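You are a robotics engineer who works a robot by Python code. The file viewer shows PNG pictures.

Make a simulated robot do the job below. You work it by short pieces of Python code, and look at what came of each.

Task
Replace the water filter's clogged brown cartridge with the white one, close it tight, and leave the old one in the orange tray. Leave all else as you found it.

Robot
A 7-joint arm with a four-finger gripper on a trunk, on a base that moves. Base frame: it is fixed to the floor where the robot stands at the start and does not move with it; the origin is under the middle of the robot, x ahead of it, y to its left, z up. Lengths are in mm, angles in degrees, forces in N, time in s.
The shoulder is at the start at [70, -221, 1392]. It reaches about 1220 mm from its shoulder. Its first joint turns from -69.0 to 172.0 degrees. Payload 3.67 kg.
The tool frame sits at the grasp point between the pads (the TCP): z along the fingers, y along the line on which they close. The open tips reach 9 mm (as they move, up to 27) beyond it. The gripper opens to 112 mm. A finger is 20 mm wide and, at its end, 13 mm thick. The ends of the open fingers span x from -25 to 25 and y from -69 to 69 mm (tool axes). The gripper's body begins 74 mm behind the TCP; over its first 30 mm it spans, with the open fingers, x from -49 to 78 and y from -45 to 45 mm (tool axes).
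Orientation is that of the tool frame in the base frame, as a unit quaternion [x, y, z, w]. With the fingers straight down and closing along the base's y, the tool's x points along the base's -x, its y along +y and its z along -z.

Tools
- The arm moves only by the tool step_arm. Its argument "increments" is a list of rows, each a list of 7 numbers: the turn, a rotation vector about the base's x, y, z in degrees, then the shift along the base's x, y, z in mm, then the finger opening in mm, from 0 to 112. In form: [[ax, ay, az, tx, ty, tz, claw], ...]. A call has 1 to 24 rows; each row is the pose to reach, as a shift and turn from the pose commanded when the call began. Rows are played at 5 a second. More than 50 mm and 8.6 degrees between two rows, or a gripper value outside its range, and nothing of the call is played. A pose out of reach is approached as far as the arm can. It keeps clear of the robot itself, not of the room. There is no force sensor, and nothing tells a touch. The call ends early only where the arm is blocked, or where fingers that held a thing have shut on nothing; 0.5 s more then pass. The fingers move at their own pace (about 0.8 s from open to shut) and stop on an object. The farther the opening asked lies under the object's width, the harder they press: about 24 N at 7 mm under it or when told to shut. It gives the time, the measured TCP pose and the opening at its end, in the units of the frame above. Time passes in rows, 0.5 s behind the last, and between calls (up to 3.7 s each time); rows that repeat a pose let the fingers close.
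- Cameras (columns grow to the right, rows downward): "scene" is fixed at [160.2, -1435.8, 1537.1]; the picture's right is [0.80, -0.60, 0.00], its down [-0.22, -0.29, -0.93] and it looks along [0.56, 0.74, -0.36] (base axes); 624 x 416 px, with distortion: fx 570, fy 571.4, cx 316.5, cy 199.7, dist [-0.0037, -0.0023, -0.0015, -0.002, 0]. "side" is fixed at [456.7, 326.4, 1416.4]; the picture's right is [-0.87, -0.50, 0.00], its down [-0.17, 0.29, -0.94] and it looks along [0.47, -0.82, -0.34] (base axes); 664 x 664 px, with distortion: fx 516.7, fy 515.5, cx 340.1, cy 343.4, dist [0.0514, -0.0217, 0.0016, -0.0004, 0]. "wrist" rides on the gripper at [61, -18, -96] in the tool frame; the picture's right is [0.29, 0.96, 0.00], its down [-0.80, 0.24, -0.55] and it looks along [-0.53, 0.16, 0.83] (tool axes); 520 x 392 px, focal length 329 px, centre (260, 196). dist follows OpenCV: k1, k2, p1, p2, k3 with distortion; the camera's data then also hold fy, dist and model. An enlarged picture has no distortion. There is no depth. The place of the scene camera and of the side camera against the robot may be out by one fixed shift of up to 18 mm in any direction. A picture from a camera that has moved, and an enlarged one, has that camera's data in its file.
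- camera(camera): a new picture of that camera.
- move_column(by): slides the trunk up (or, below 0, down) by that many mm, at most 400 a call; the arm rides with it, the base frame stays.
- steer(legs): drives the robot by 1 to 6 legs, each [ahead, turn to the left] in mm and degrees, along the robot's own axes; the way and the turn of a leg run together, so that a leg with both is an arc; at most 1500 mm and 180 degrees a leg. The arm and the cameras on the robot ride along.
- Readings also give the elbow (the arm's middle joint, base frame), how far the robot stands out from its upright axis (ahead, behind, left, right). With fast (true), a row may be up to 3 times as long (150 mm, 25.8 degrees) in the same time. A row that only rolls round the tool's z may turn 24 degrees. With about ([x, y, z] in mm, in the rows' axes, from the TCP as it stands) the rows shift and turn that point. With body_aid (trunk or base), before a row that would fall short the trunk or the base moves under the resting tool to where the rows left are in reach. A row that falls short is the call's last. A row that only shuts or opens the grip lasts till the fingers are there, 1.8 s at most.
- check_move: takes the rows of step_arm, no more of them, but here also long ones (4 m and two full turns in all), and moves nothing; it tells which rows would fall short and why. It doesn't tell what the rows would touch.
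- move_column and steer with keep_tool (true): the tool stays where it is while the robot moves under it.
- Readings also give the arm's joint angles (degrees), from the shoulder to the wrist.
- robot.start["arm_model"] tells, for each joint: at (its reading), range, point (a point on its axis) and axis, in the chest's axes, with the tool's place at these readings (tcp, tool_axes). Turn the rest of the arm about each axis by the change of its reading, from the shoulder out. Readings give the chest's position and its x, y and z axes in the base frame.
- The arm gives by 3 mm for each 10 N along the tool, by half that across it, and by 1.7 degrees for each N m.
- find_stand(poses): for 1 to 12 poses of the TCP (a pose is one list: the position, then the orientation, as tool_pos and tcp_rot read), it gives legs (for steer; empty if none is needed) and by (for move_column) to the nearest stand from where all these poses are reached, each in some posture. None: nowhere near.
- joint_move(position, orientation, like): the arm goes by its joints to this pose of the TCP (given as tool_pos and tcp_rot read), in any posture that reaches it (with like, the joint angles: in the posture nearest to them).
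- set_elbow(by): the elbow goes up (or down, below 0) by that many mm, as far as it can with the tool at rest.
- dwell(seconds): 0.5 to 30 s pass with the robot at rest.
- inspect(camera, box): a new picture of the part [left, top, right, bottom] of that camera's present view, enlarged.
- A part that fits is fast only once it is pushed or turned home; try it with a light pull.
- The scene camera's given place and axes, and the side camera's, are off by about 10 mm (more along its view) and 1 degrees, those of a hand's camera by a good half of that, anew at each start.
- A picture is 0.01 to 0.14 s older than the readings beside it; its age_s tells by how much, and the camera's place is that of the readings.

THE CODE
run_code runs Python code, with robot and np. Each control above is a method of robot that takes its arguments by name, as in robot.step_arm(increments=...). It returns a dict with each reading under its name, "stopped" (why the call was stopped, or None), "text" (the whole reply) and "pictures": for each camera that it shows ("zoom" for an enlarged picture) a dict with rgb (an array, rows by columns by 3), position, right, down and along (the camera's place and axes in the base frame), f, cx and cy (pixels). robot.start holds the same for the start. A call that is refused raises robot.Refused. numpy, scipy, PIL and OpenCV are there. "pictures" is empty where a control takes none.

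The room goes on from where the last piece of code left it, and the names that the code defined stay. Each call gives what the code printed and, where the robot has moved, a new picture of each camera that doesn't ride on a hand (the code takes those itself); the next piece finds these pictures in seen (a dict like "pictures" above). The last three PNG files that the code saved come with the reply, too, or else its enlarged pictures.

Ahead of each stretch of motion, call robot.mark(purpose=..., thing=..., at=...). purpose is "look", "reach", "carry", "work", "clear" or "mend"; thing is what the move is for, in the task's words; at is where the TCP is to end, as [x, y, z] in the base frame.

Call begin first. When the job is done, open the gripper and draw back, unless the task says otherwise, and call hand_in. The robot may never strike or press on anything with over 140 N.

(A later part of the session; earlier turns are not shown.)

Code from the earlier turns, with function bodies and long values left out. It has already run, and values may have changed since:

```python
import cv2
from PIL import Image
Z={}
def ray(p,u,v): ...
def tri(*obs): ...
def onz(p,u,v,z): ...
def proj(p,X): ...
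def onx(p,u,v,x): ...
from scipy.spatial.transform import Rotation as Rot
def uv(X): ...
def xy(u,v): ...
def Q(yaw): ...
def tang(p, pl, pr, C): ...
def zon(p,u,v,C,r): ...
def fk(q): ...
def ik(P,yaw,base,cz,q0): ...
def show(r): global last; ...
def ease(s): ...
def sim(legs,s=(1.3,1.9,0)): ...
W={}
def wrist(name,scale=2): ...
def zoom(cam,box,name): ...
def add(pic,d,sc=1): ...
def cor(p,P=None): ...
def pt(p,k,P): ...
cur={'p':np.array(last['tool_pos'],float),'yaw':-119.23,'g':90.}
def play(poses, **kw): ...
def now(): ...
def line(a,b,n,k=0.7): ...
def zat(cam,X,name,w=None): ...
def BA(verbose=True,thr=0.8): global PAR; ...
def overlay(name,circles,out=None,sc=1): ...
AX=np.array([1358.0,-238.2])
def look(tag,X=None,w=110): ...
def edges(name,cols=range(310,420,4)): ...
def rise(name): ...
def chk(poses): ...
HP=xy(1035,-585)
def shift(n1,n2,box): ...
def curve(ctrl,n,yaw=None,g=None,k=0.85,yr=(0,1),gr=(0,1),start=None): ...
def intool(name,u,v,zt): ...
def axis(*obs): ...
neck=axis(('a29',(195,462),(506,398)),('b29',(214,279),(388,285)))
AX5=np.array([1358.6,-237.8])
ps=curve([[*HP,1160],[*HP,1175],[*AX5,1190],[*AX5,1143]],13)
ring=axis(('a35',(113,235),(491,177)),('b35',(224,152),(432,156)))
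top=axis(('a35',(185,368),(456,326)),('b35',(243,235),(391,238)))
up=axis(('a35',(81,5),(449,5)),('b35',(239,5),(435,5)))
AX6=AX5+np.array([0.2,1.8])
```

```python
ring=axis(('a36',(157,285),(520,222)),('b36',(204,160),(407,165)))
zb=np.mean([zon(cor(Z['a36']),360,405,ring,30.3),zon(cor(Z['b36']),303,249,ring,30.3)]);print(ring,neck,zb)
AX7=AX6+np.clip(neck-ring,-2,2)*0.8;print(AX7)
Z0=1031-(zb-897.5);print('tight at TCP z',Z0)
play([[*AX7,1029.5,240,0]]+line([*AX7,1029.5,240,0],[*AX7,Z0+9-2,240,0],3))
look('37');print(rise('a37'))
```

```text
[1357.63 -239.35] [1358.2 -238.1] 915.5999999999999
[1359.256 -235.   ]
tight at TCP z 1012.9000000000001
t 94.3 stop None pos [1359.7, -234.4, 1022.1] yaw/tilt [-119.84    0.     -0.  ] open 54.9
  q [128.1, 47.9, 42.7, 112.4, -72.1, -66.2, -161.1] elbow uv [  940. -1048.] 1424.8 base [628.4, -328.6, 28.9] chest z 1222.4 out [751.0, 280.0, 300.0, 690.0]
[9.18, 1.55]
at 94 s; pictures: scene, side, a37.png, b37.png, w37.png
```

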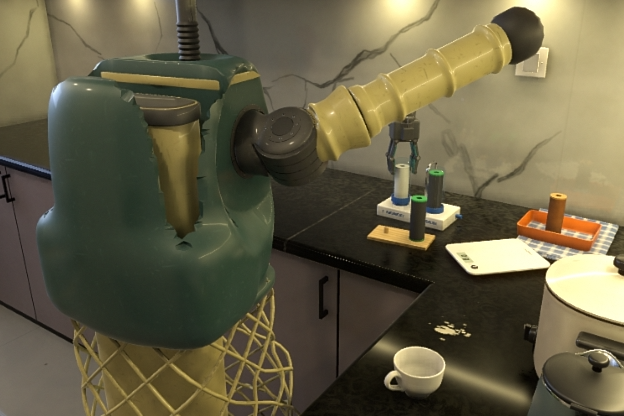

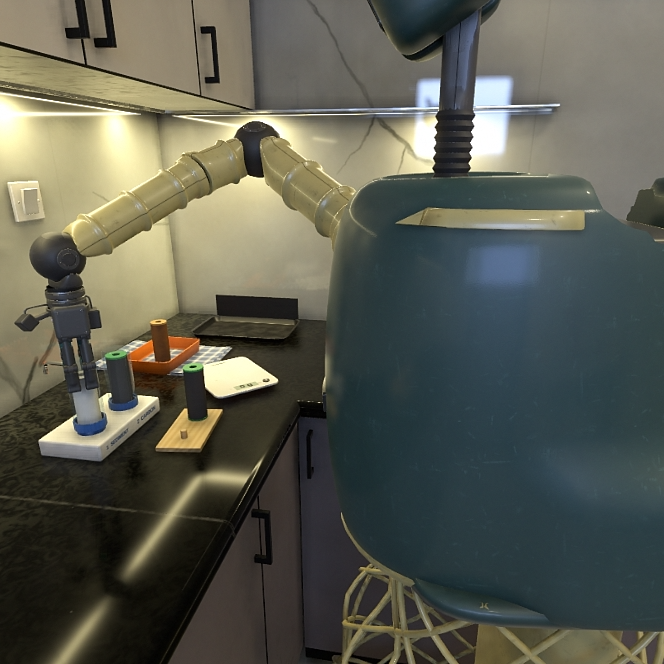

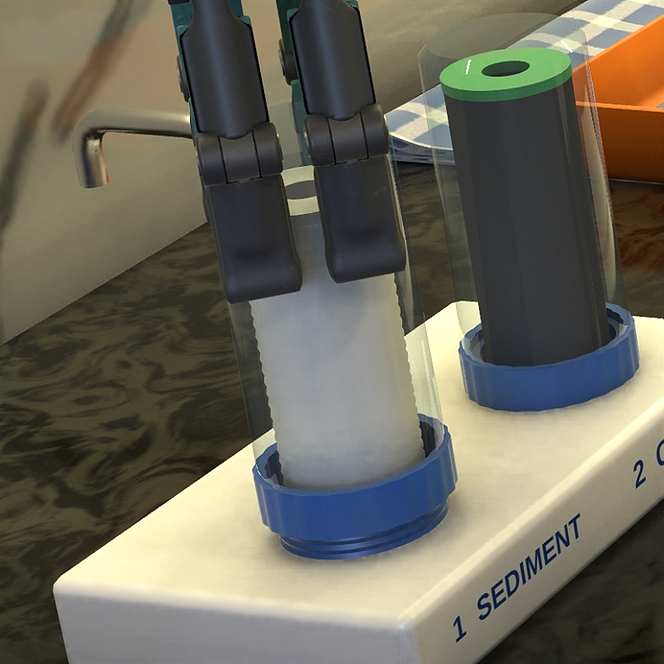

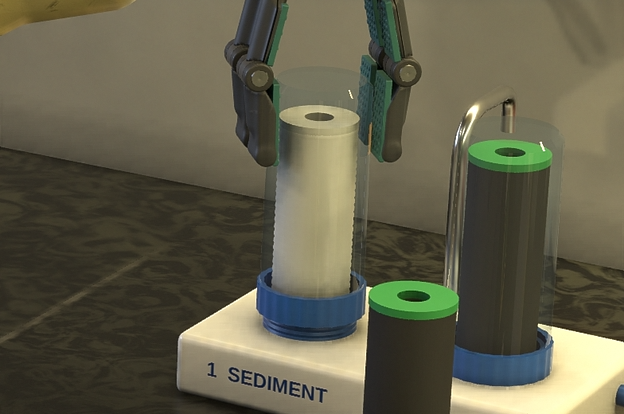

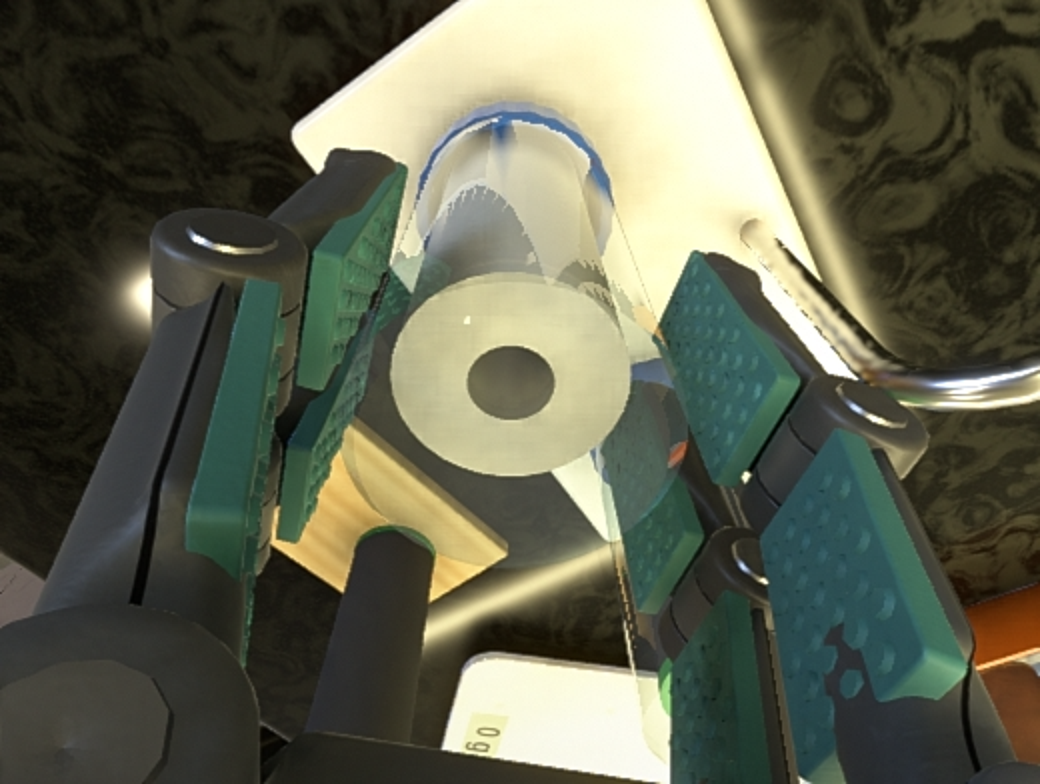

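```python
robot.mark(purpose='work',thing="water filter's housing: screw it tight",at=[AX[0],AX[1],1015])
C=np.array([1358.3,-237.6]);vec=AX7-C
def orbit(y1,z1,n,k=0.3):
    out=[]
    for q in line(now(),[0,0,z1,y1,0],n,k):
        q[:2]=C+Rot.from_euler('z',q[3]-240,degrees=True).as_matrix()[:2,:2]@vec;out.append(q)
    return out
def state(tag):
    look(tag);print('rise',rise('a'+tag)[0],'base px',shift('a9','a'+tag,[440,500,600,660]),shift('a9','a'+tag,[40,540,160,660]),shift('b9','b'+tag,[455,125,570,190]))
play(orbit(90,1018.6,8));state('38')
```

```text
t 96.3 stop None pos [1358.4, -239.7, 1020.0] yaw/tilt [90.16 -0.24  0.24] open 54.5
  q [139.5, 35.8, 23.6, 113.1, -59.2, -51.0, -18.5] elbow uv [ 929. -971.] 1527.2 base [628.4, -328.6, 28.9] chest z 1222.7 out [750.0, 280.0, 300.0, 610.0]
rise 7.87 base px [-3.01  1.12] [-3.29  0.52] [-1.16 -0.16]
at 96 s; pictures: scene, side, a38.png, b38.png, w38.png
```

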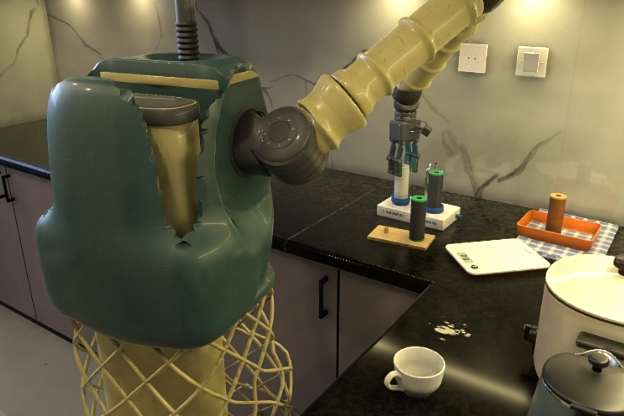

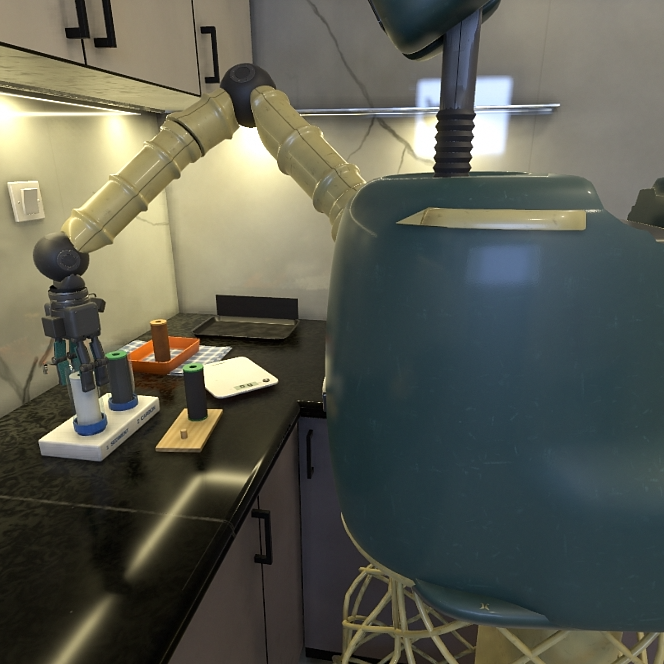

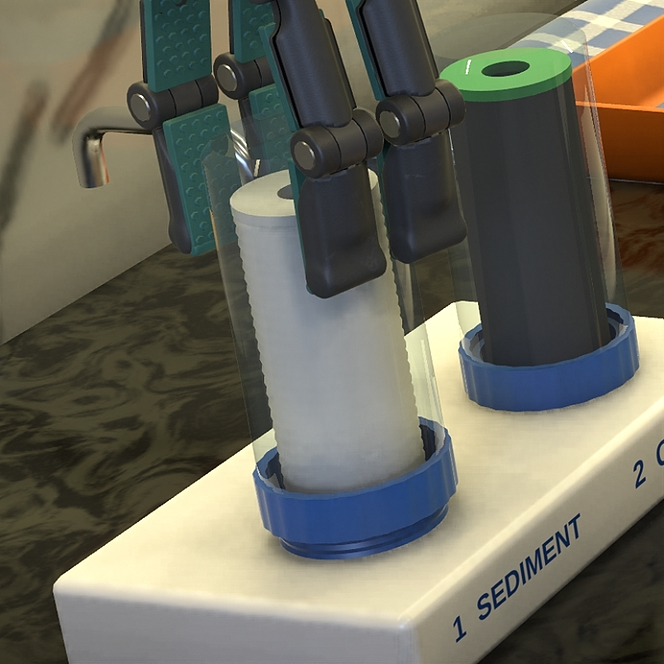

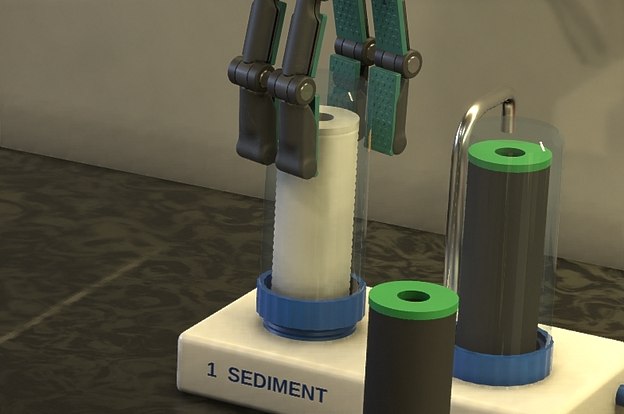

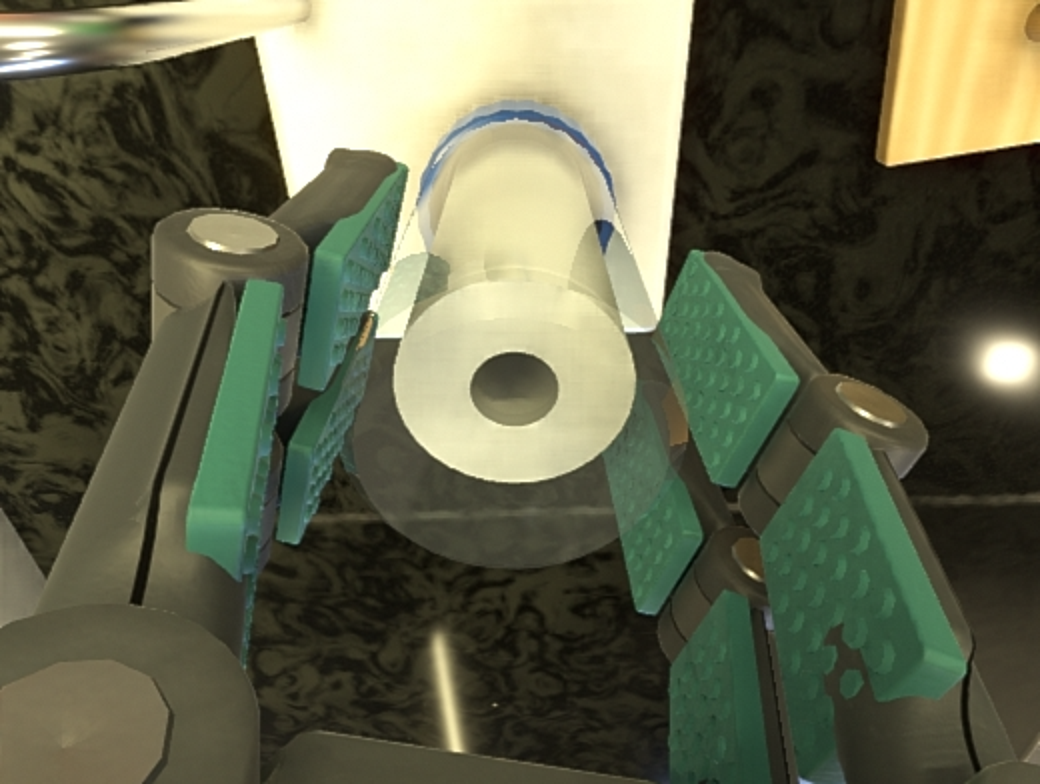

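```python
ps=orbit(-150,1017.2,12)
if chk(ps):
    play(ps);state('39')
    q=now();C=np.array([1358.4,-237.6])
    ps=[[*q[:4],72]]+line([*q[:4],72],[*C,1020,240,72],19,k=0.2)+[[*C,1020,240,0]]
    if abs(rise('a39')[0]-5.85)<0.5 and chk(ps):
        play(ps);state('40')
```

```text
every row is in reach
t 99.0 stop None pos [1360.5, -235.3, 1018.4] yaw/tilt [-149.98    0.25    0.05] open 54.5
  q [143.2, -8.1, -12.3, 112.3, 24.4, -35.2, 153.2] elbow uv [ 908. -613.] 1613.4 base [628.3, -328.7, 28.9] chest z 1222.3 out [773.0, 280.0, 300.0, 338.0]
rise 5.64 base px [-3.    1.16] [-3.24  0.66] [-1.19 -0.19]
every row is in reach
t 104.5 stop None pos [1358.4, -236.0, 1020.0] yaw/tilt [-120.41   -0.1     0.06] open 53.9
  q [128.0, 48.2, 42.8, 112.7, -72.6, -66.2, -160.4] elbow uv [  939. -1050.] 1425.7 base [628.4, -328.6, 28.9] chest z 1222.8 out [749.0, 280.0, 300.0, 692.0]
rise 5.72 base px [-3.07  1.35] [-3.35  0.65] [-1.38 -0.29]
at 105 s; pictures: scene, side, a40.png, b40.png, w40.png
```

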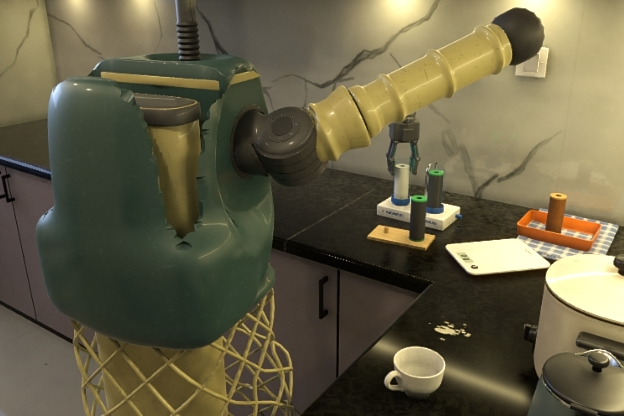

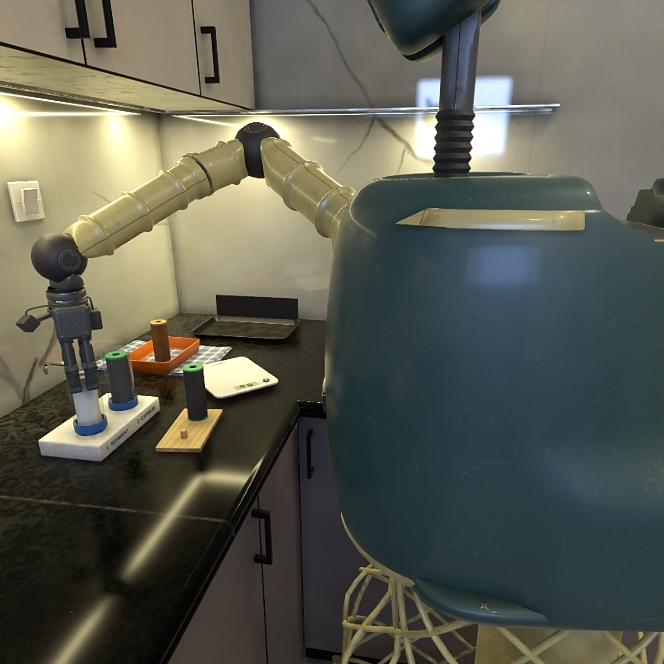

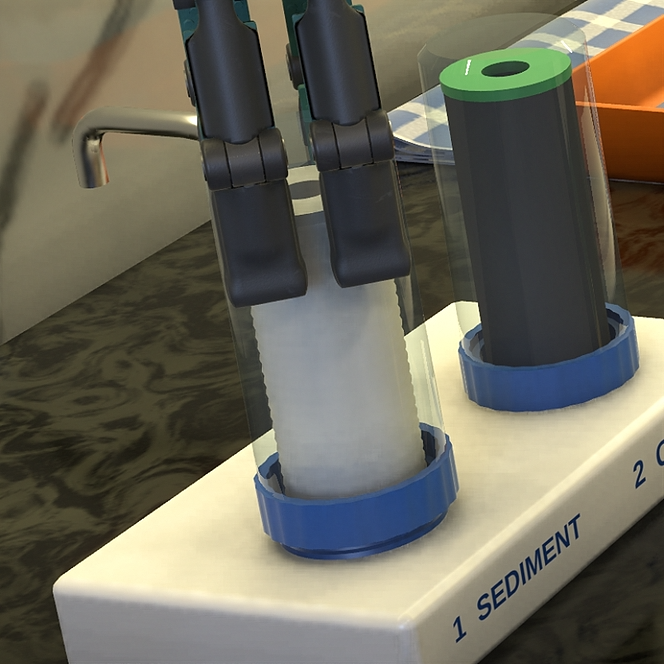

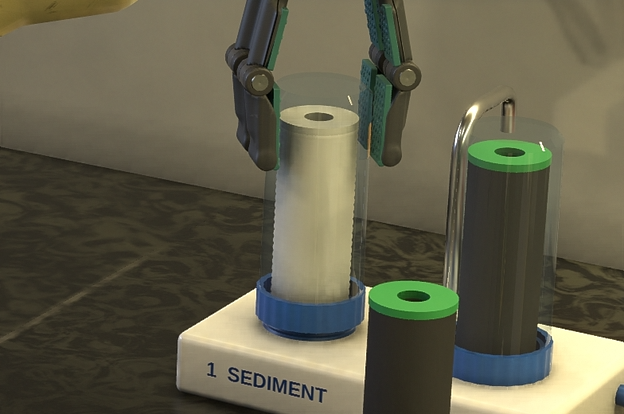

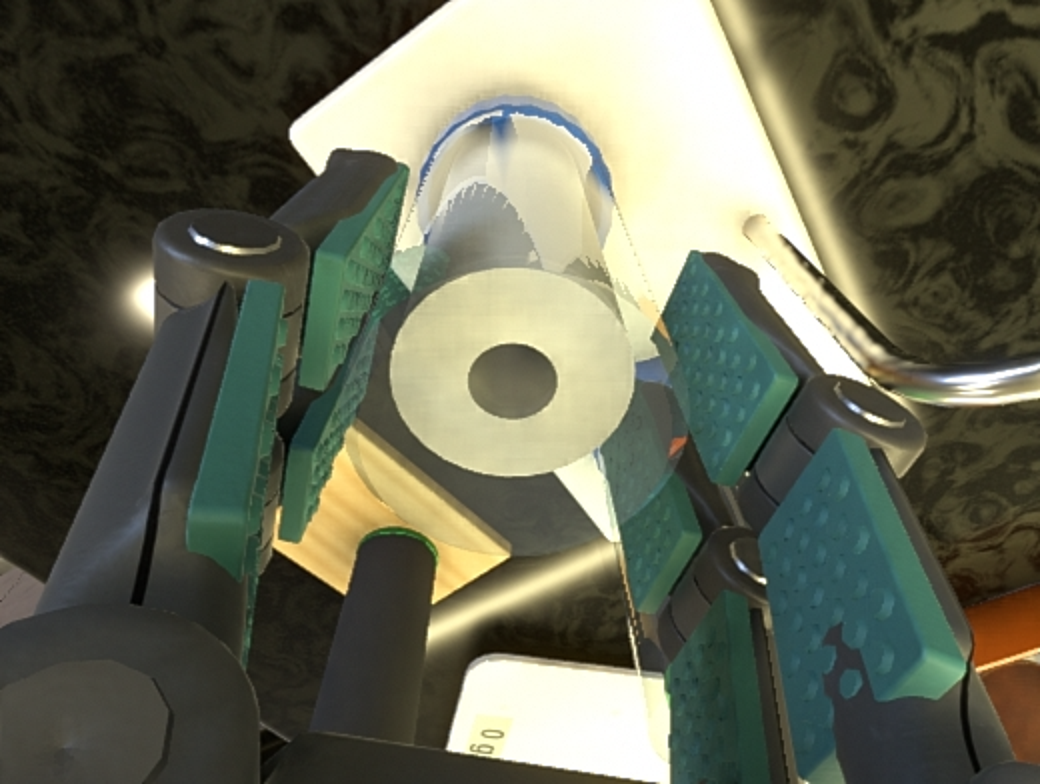

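```python
vec=np.array([0.5,0.3]);C=cur['p'][:2]-vec
ps=orbit(-150,1020-3.25-0.7,20,k=0.2)
if chk(ps):
    play(ps);state('41')
    q=now()
    ps=[[*q[:4],72]]+line([*q[:4],72],[*C,1016.5,220,72],18,k=0.2)+[[*C,1016.5,220,0]]
    if abs(rise('a41')[0]-2.4)<0.5 and chk(ps):
        play(ps);state('42')
```

```text
every row is in reach
t 108.9 stop None pos [1360.1, -236.0, 1016.9] yaw/tilt [-150.45   -0.08    0.14] open 53.9
  q [143.5, -7.2, -11.7, 112.7, 23.0, -34.3, 154.7] elbow uv [ 906. -620.] 1615.6 base [628.4, -328.7, 28.9] chest z 1222.6 out [771.0, 280.0, 300.0, 337.0]
rise 2.25 base px [-3.02  1.4 ] [-3.08  0.44] [-1.4  -0.25]
every row is in reach
t 114.3 stop None pos [1359.5, -236.9, 1016.7] yaw/tilt [-139.87   -0.25   -0.03] open 54.8
  q [129.0, 47.4, 41.0, 112.9, -72.1, -64.6, -140.9] elbow uv [  940. -1047.] 1432.7 base [628.4, -328.7, 28.9] chest z 1222.2 out [765.0, 280.0, 300.0, 687.0]
rise 2.22 base px [-3.06  1.8 ] [-3.41  1.1 ] [-1.97 -0.38]
at 114 s; pictures: scene, side, a42.png, b42.png, w42.png
```

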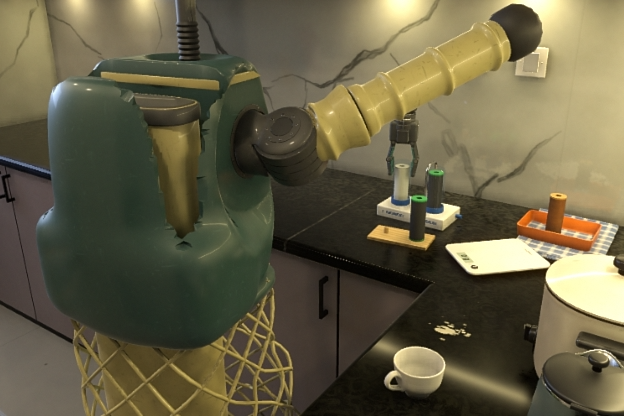

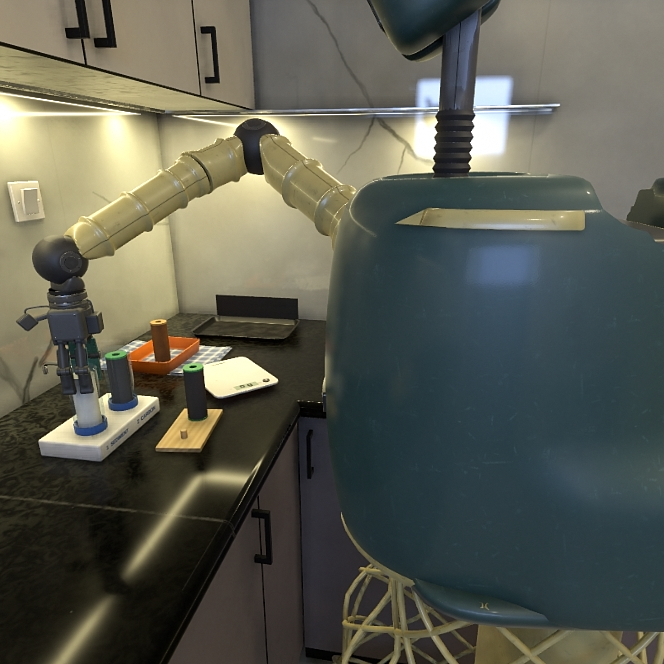

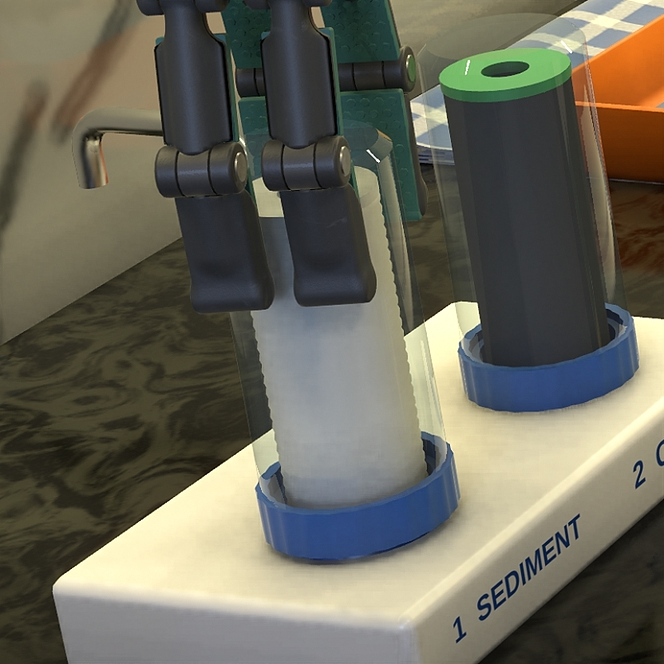

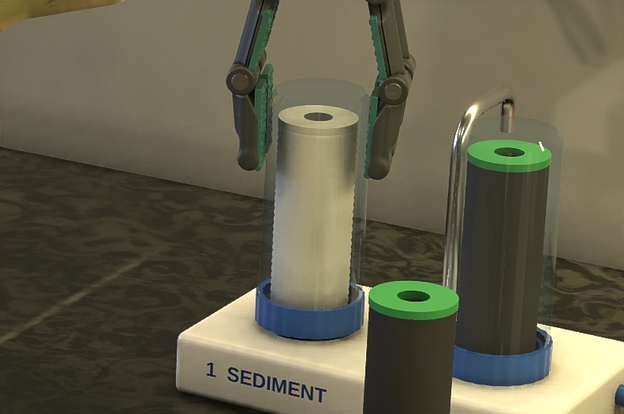

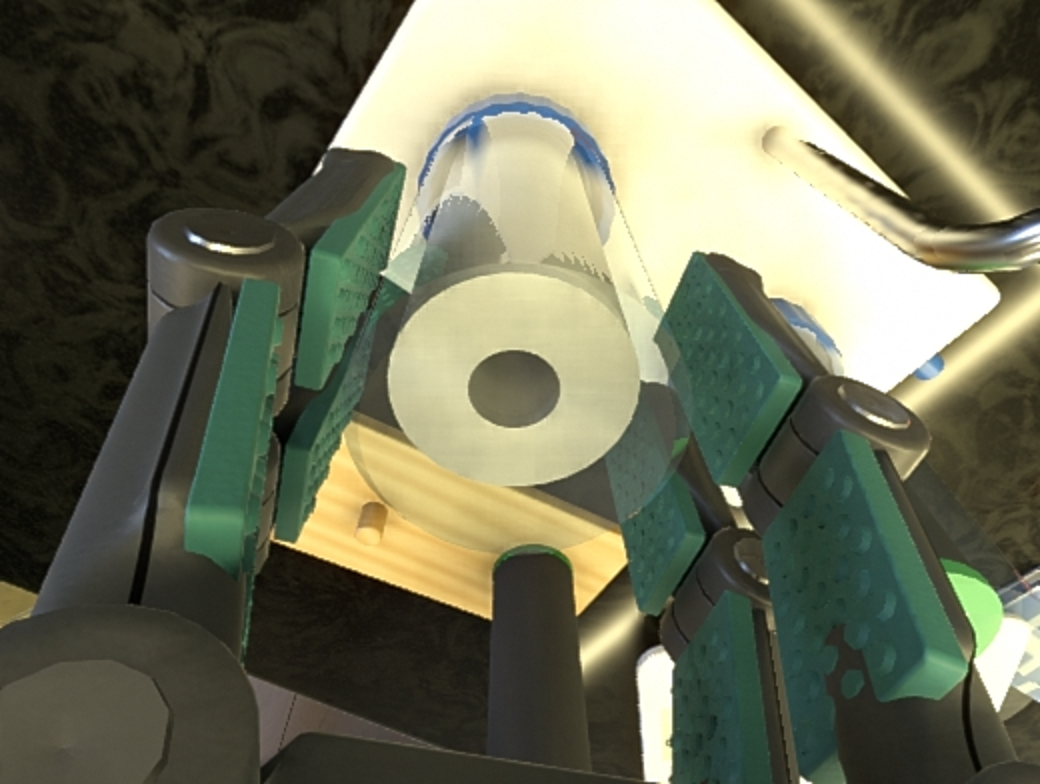

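```python
vec=np.zeros(2)
play(orbit(-55,1016.5-2.3-2.5,15,k=0.4));state('43')
zoom('wrist',[200,35,320,125],'c43');
```

```text
t 117.8 stop None pos [1358.0, -237.0, 1014.6] yaw/tilt [-55.54  -0.31   0.1 ] open 54.6
  q [144.9, 11.3, 2.3, 113.0, -19.9, -32.8, 96.5] elbow uv [ 916. -778.] 1617.2 base [628.4, -328.7, 28.9] chest z 1223.5 out [744.0, 280.0, 300.0, 392.0]
rise -0.06 base px [-3.04  1.84] [-3.47  1.15] [-2.02 -0.34]
at 118 s; pictures: scene, side, b43.png, w43.png, c43.png
```

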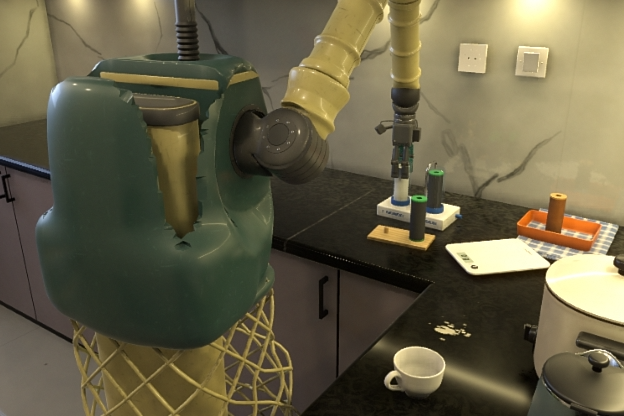

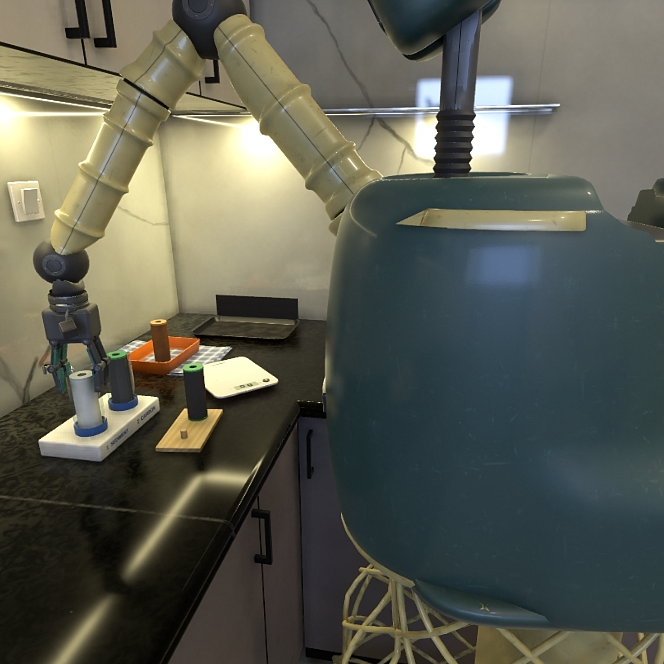

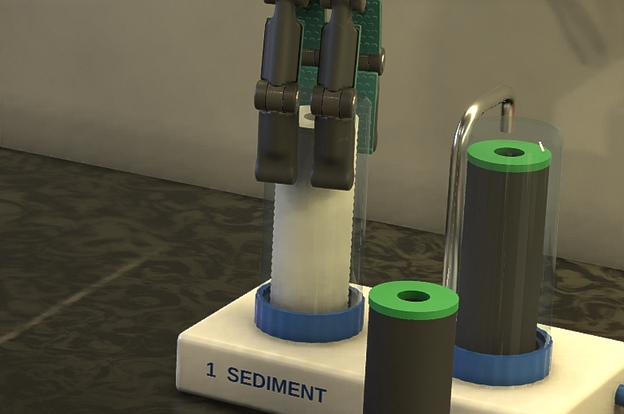

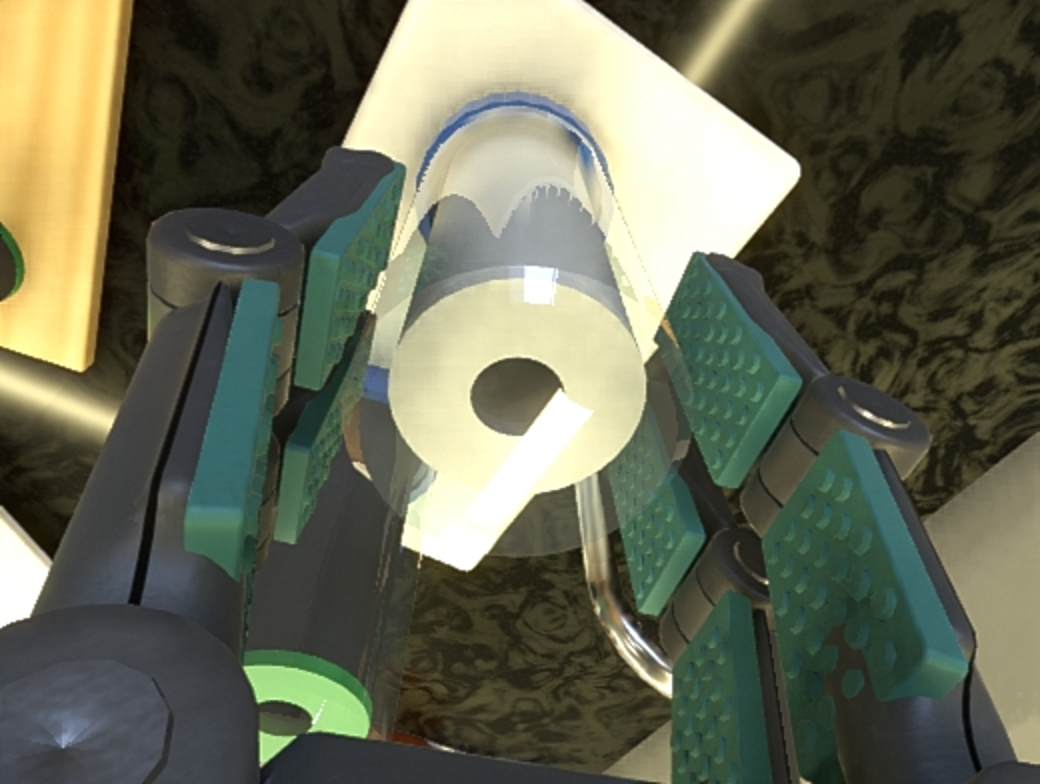

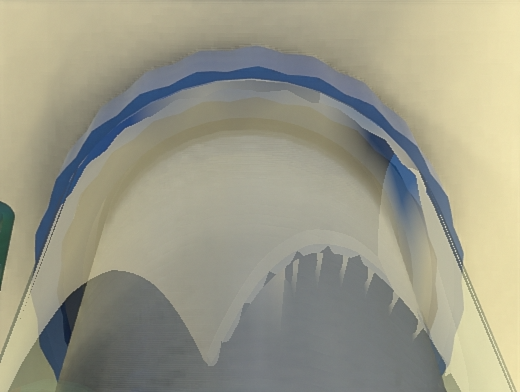

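```python
def ribs(name):
    im=Z[name]['rgb'].astype(float);b=cv2.GaussianBlur(im[...,2]-im[...,0],(0,0),0.8);ys=[]
    cols=np.arange(150,360)
    for c in cols:
        s=b[30:140,c];j=int(np.argmax(s));g=np.gradient(s);k=np.arange(max(j-12,0),j+1);jj=k[np.argmax(g[k])]
        k=np.arange(jj-2,jj+3);w=np.clip(g[k],0,None)**2;ys.append((k*w).sum()/w.sum())
    ys=np.array(ys);res=ys-np.polyval(np.polyfit(cols-255,ys,4),cols-255)
    per=63.;z=(res*np.hanning(len(res))*np.exp(-2j*np.pi*(cols-255)/per)).sum()
    return round(float(np.degrees(np.angle(z))/20),1),round(abs(z),1)
print(ribs('c43'))
strip=[Z['c43']['rgb'][30:160]]
for i in range(4):
    play(orbit(cur['yaw']-12,cur['p'][2]-0.1,2,k=0));tag=str(44+i);state(tag);zoom('wrist',[200,35,320,125],'c'+tag);strip.append(Z['c'+tag]['rgb'][30:160])
    s=shift('a43','a'+tag,[470,30,600,130]);print('carbon',s,ribs('c'+tag))
    if np.abs(s).max()>2.5 or abs(ribs('c'+tag)[0]-ribs('c43')[0])>2 or last['stopped']: break
Image.fromarray(np.vstack(strip)).save('strip.png');Image.fromarray(Z['a'+tag]['rgb']).save('a'+tag+'.png');Image.fromarray(Z['b'+tag]['rgb']).save('b'+tag+'.png')
```

```text
(8.3, np.float64(109.9))
t 118.5 stop None pos [1358.1, -236.9, 1014.5] yaw/tilt [-67.16  -0.41   0.  ] open 54.6
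  q [144.8, 8.9, 0.6, 112.9, -14.6, -32.1, 103.6] elbow uv [ 916. -760.] 1621.0 base [628.4, -328.7, 28.9] chest z 1223.6 out [742.0, 280.0, 300.0, 368.0]
rise -0.21 base px [-3.06  1.87] [-3.45  1.18] [-2.   -0.36]
carbon [0.54 0.02] (8.1, np.float64(108.0))
t 119.1 stop None pos [1358.1, -236.9, 1014.4] yaw/tilt [-78.55  -0.25  -0.06] open 54.6
  q [144.8, 6.5, -1.1, 112.9, -9.3, -31.7, 110.6] elbow uv [ 915. -738.] 1623.0 base [628.4, -328.6, 28.9] chest z 1223.6 out [740.0, 280.0, 300.0, 344.0]
rise -0.31 base px [-3.04  1.85] [-3.48  1.24] [-2.01 -0.35]
carbon [ 0.53 -0.  ] (8.4, np.float64(124.8))
t 120.0 stop None pos [1359.6, -237.1, 1013.3] yaw/tilt [-90.57  -0.16  -0.16] open 54.1
  q [144.6, 4.7, -2.4, 112.8, -5.0, -31.6, 118.9] elbow uv [ 917. -722.] 1623.6 base [628.4, -328.7, 28.9] chest z 1223.9 out [738.0, 280.0, 300.0, 328.0]
rise -0.38 base px [-3.08  1.85] [-3.5   1.14] [-2.05 -0.35]
carbon [0.53 0.03] (1.3, np.float64(211.6))
at 120 s; pictures: scene, side, strip.png, a46.png, b46.png
```

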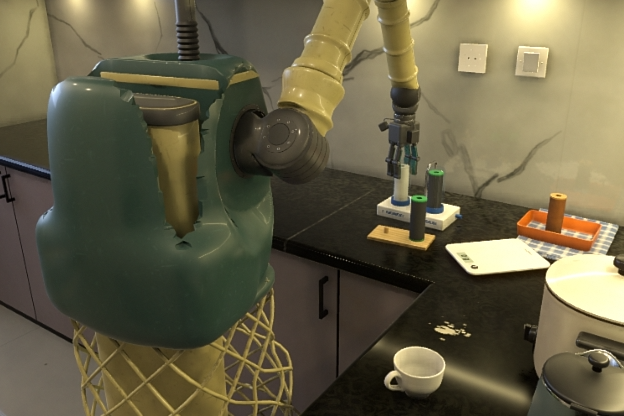

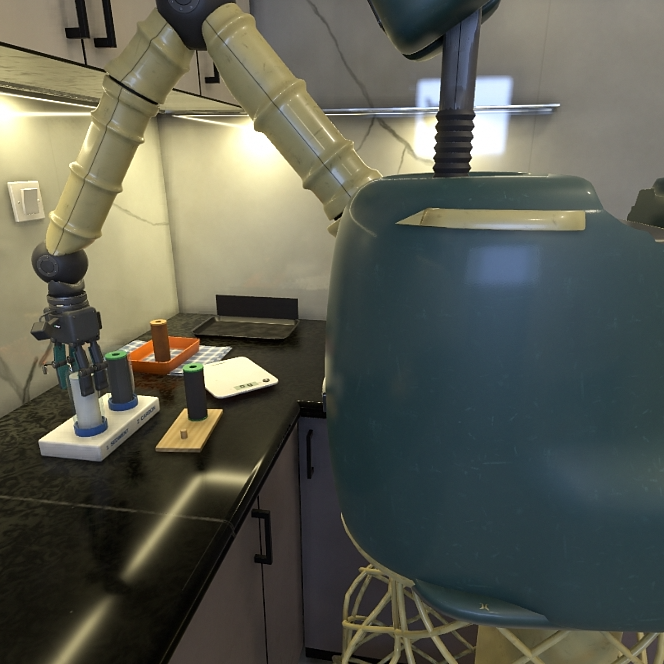

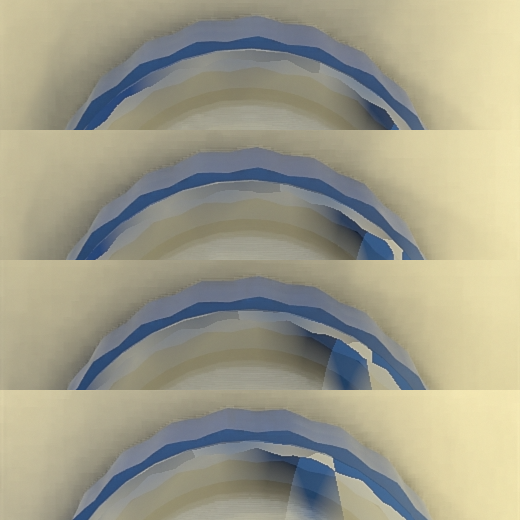

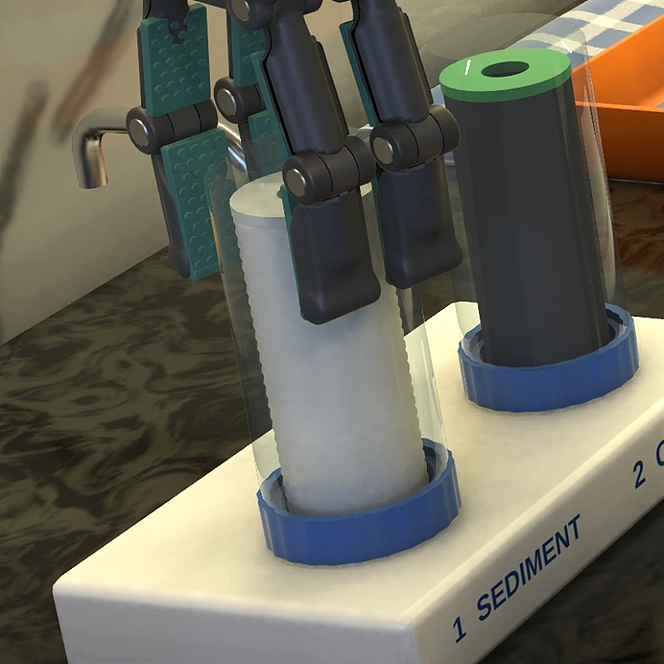

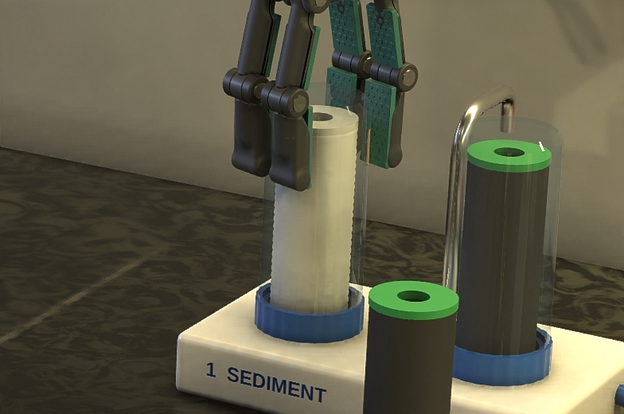

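```python
zoom('side',[65,395,125,455],'a47')
play(orbit(cur['yaw']-12,cur['p'][2]+0.8,3,k=0));state('48')
zoom('side',[65,395,125,455],'a49')
print('ring shift',shift('a47','a49',[110,340,470,470]))
Image.fromarray(np.vstack([Z[n]['rgb'][220:490,60:520] for n in ('a5','a47','a49')])).save('cmp.png')
```

```text
t 120.9 stop None pos [1359.7, -237.2, 1012.8] yaw/tilt [-101.45    0.02   -0.16] open 54.4
  q [144.4, 2.6, -4.1, 112.7, 0.2, -31.7, 125.2] elbow uv [ 913. -703.] 1625.1 base [628.4, -328.7, 28.9] chest z 1223.8 out [742.0, 280.0, 300.0, 321.0]
rise -0.37 base px [-3.09  1.88] [-3.46  1.13] [-2.03 -0.34]
ring shift [-0.01  0.49]
at 121 s; pictures: scene, side, w48.png, a49.png, cmp.png
```

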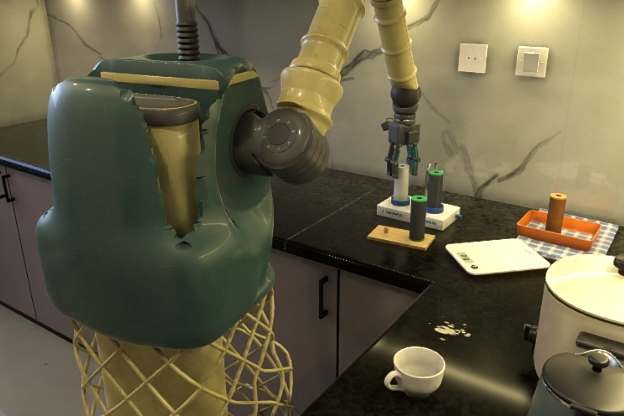

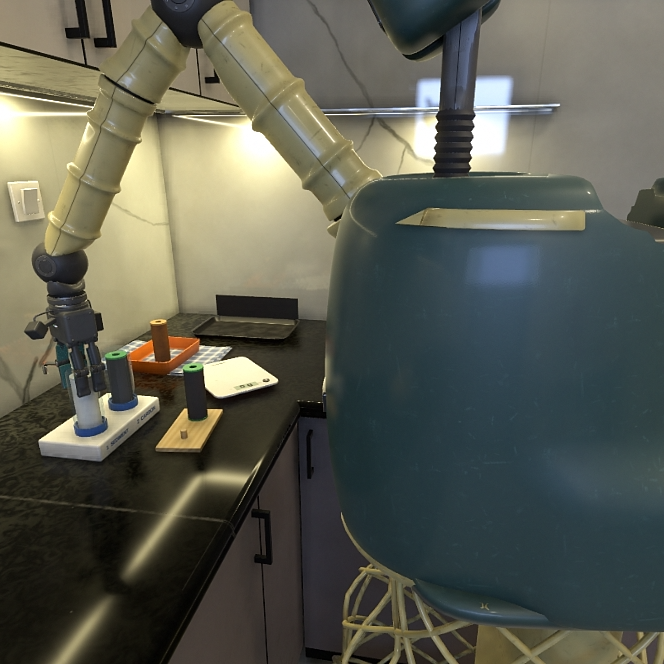

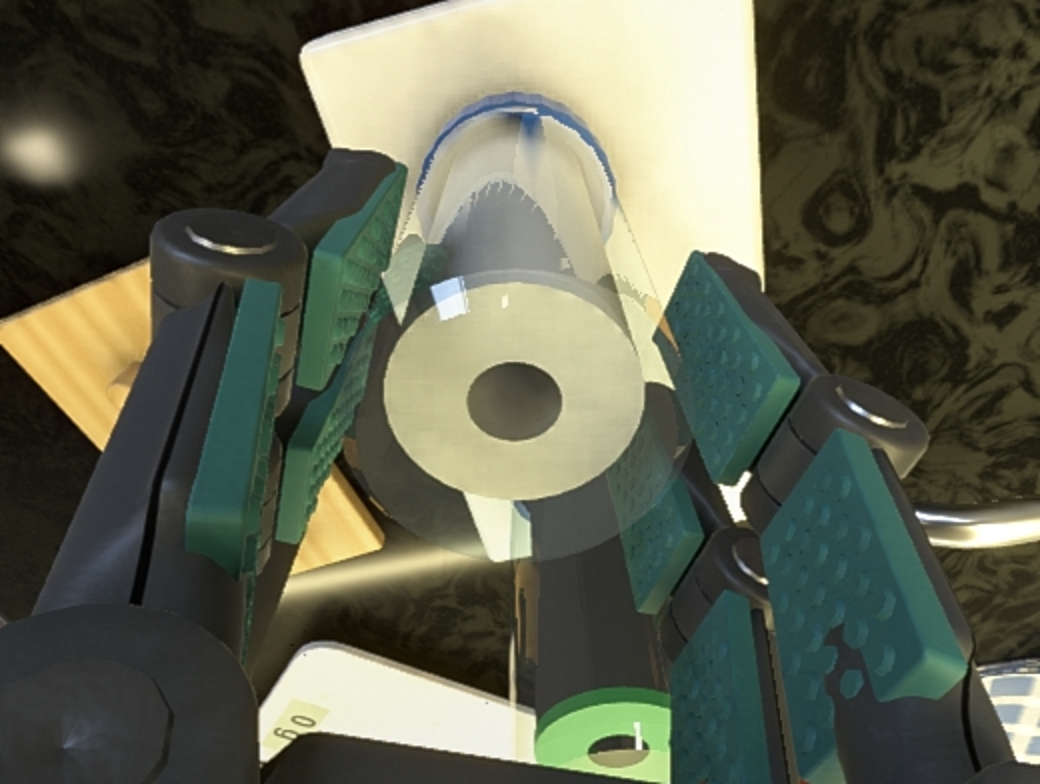

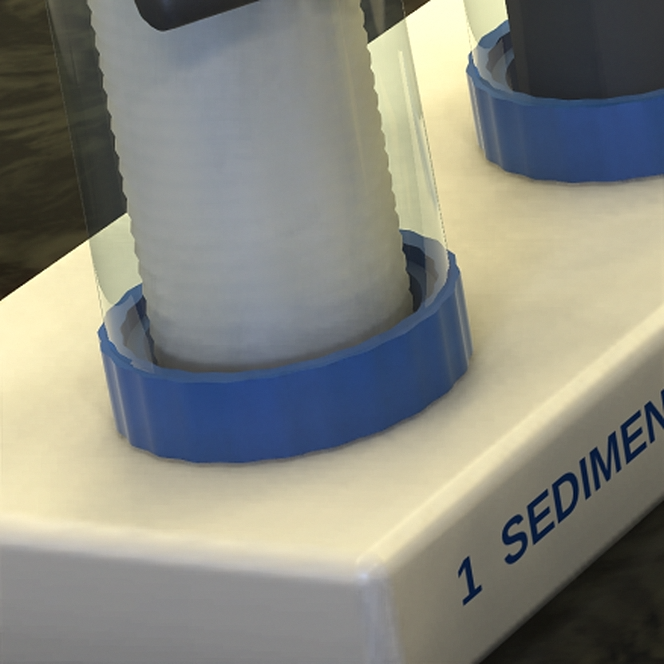

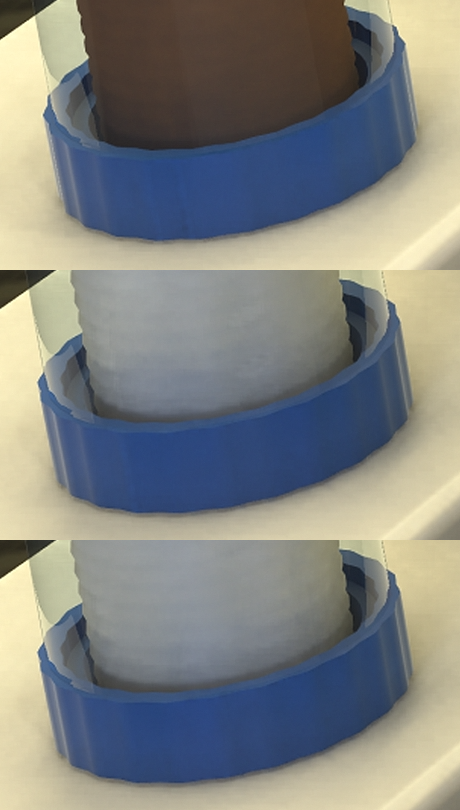

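```python
E=[1235,-275,1150]
robot.mark(purpose='clear',thing="water filter's housing",at=E)
q=now();play([[*q[:4],80]])
ps=curve([[q[0],q[1],1110],[q[0],q[1],1140],E],9,g=112,gr=(0.35,1))
play(ps)
zoom('side',[20,300,290,480],'f1');zoom('scene',[340,130,624,300],'f2');zoom('side',[35,340,145,450],'f3');
```

```text
t 121.7 stop None pos [1359.6, -236.7, 1012.5] yaw/tilt [-103.07    0.11   -0.23] open 79.7
  q [144.4, 2.3, -4.3, 112.7, 0.9, -31.7, 126.2] elbow uv [ 915. -704.] 1623.0 base [628.4, -328.7, 28.9] chest z 1223.9 out [744.0, 280.0, 300.0, 331.0]
t 124.0 stop None pos [1235.2, -274.0, 1148.5] yaw/tilt [-102.91    0.09   -0.07] open 111.9
  q [166.6, -0.1, -3.4, 127.4, 1.3, -39.3, 127.4] elbow uv [ 735. -704.] 1720.6 base [628.4, -328.6, 28.9] chest z 1223.3 out [630.0, 280.0, 300.0, 315.0]
at 124 s; pictures: scene, side, f1.png, f2.png, f3.png
```

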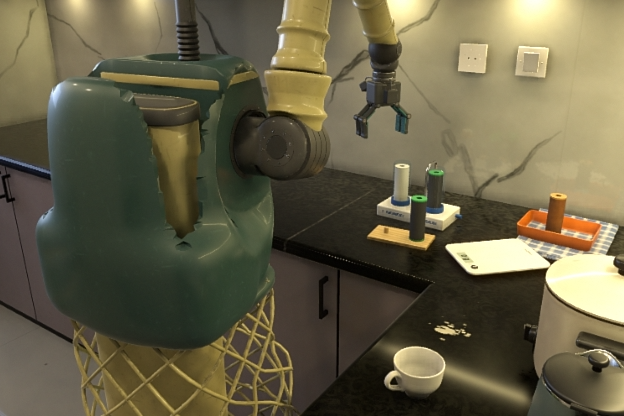

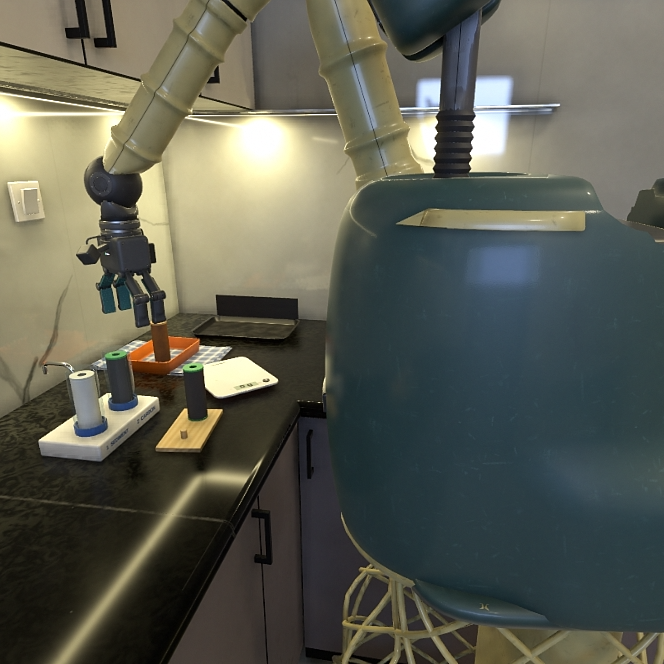

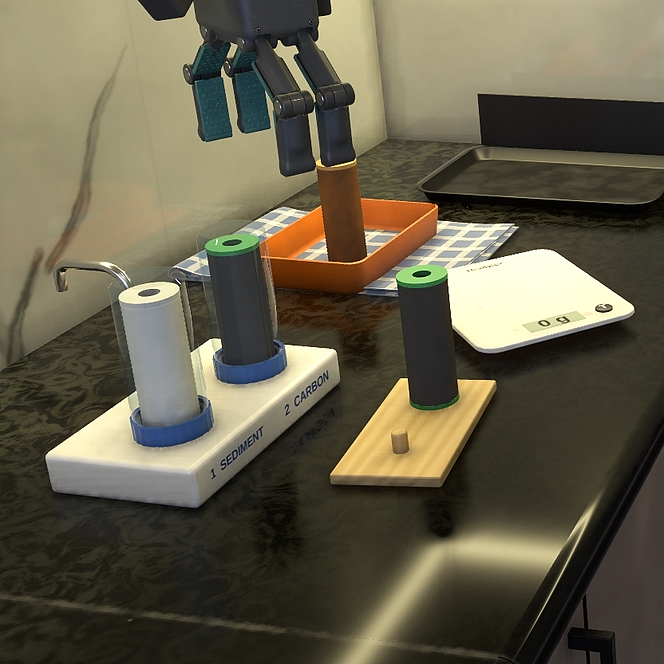

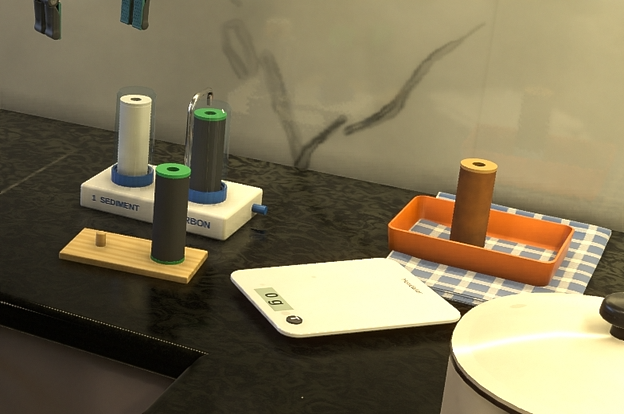

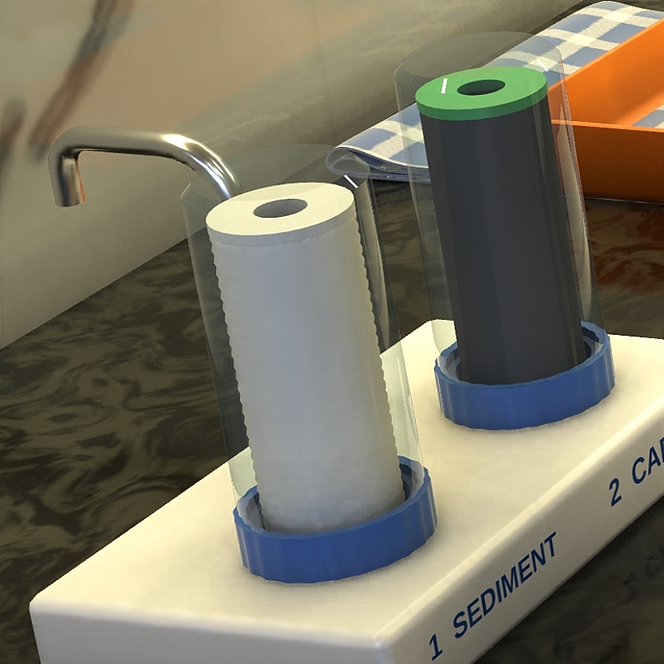

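Request:
hand_in()

```text
Handed in.
```

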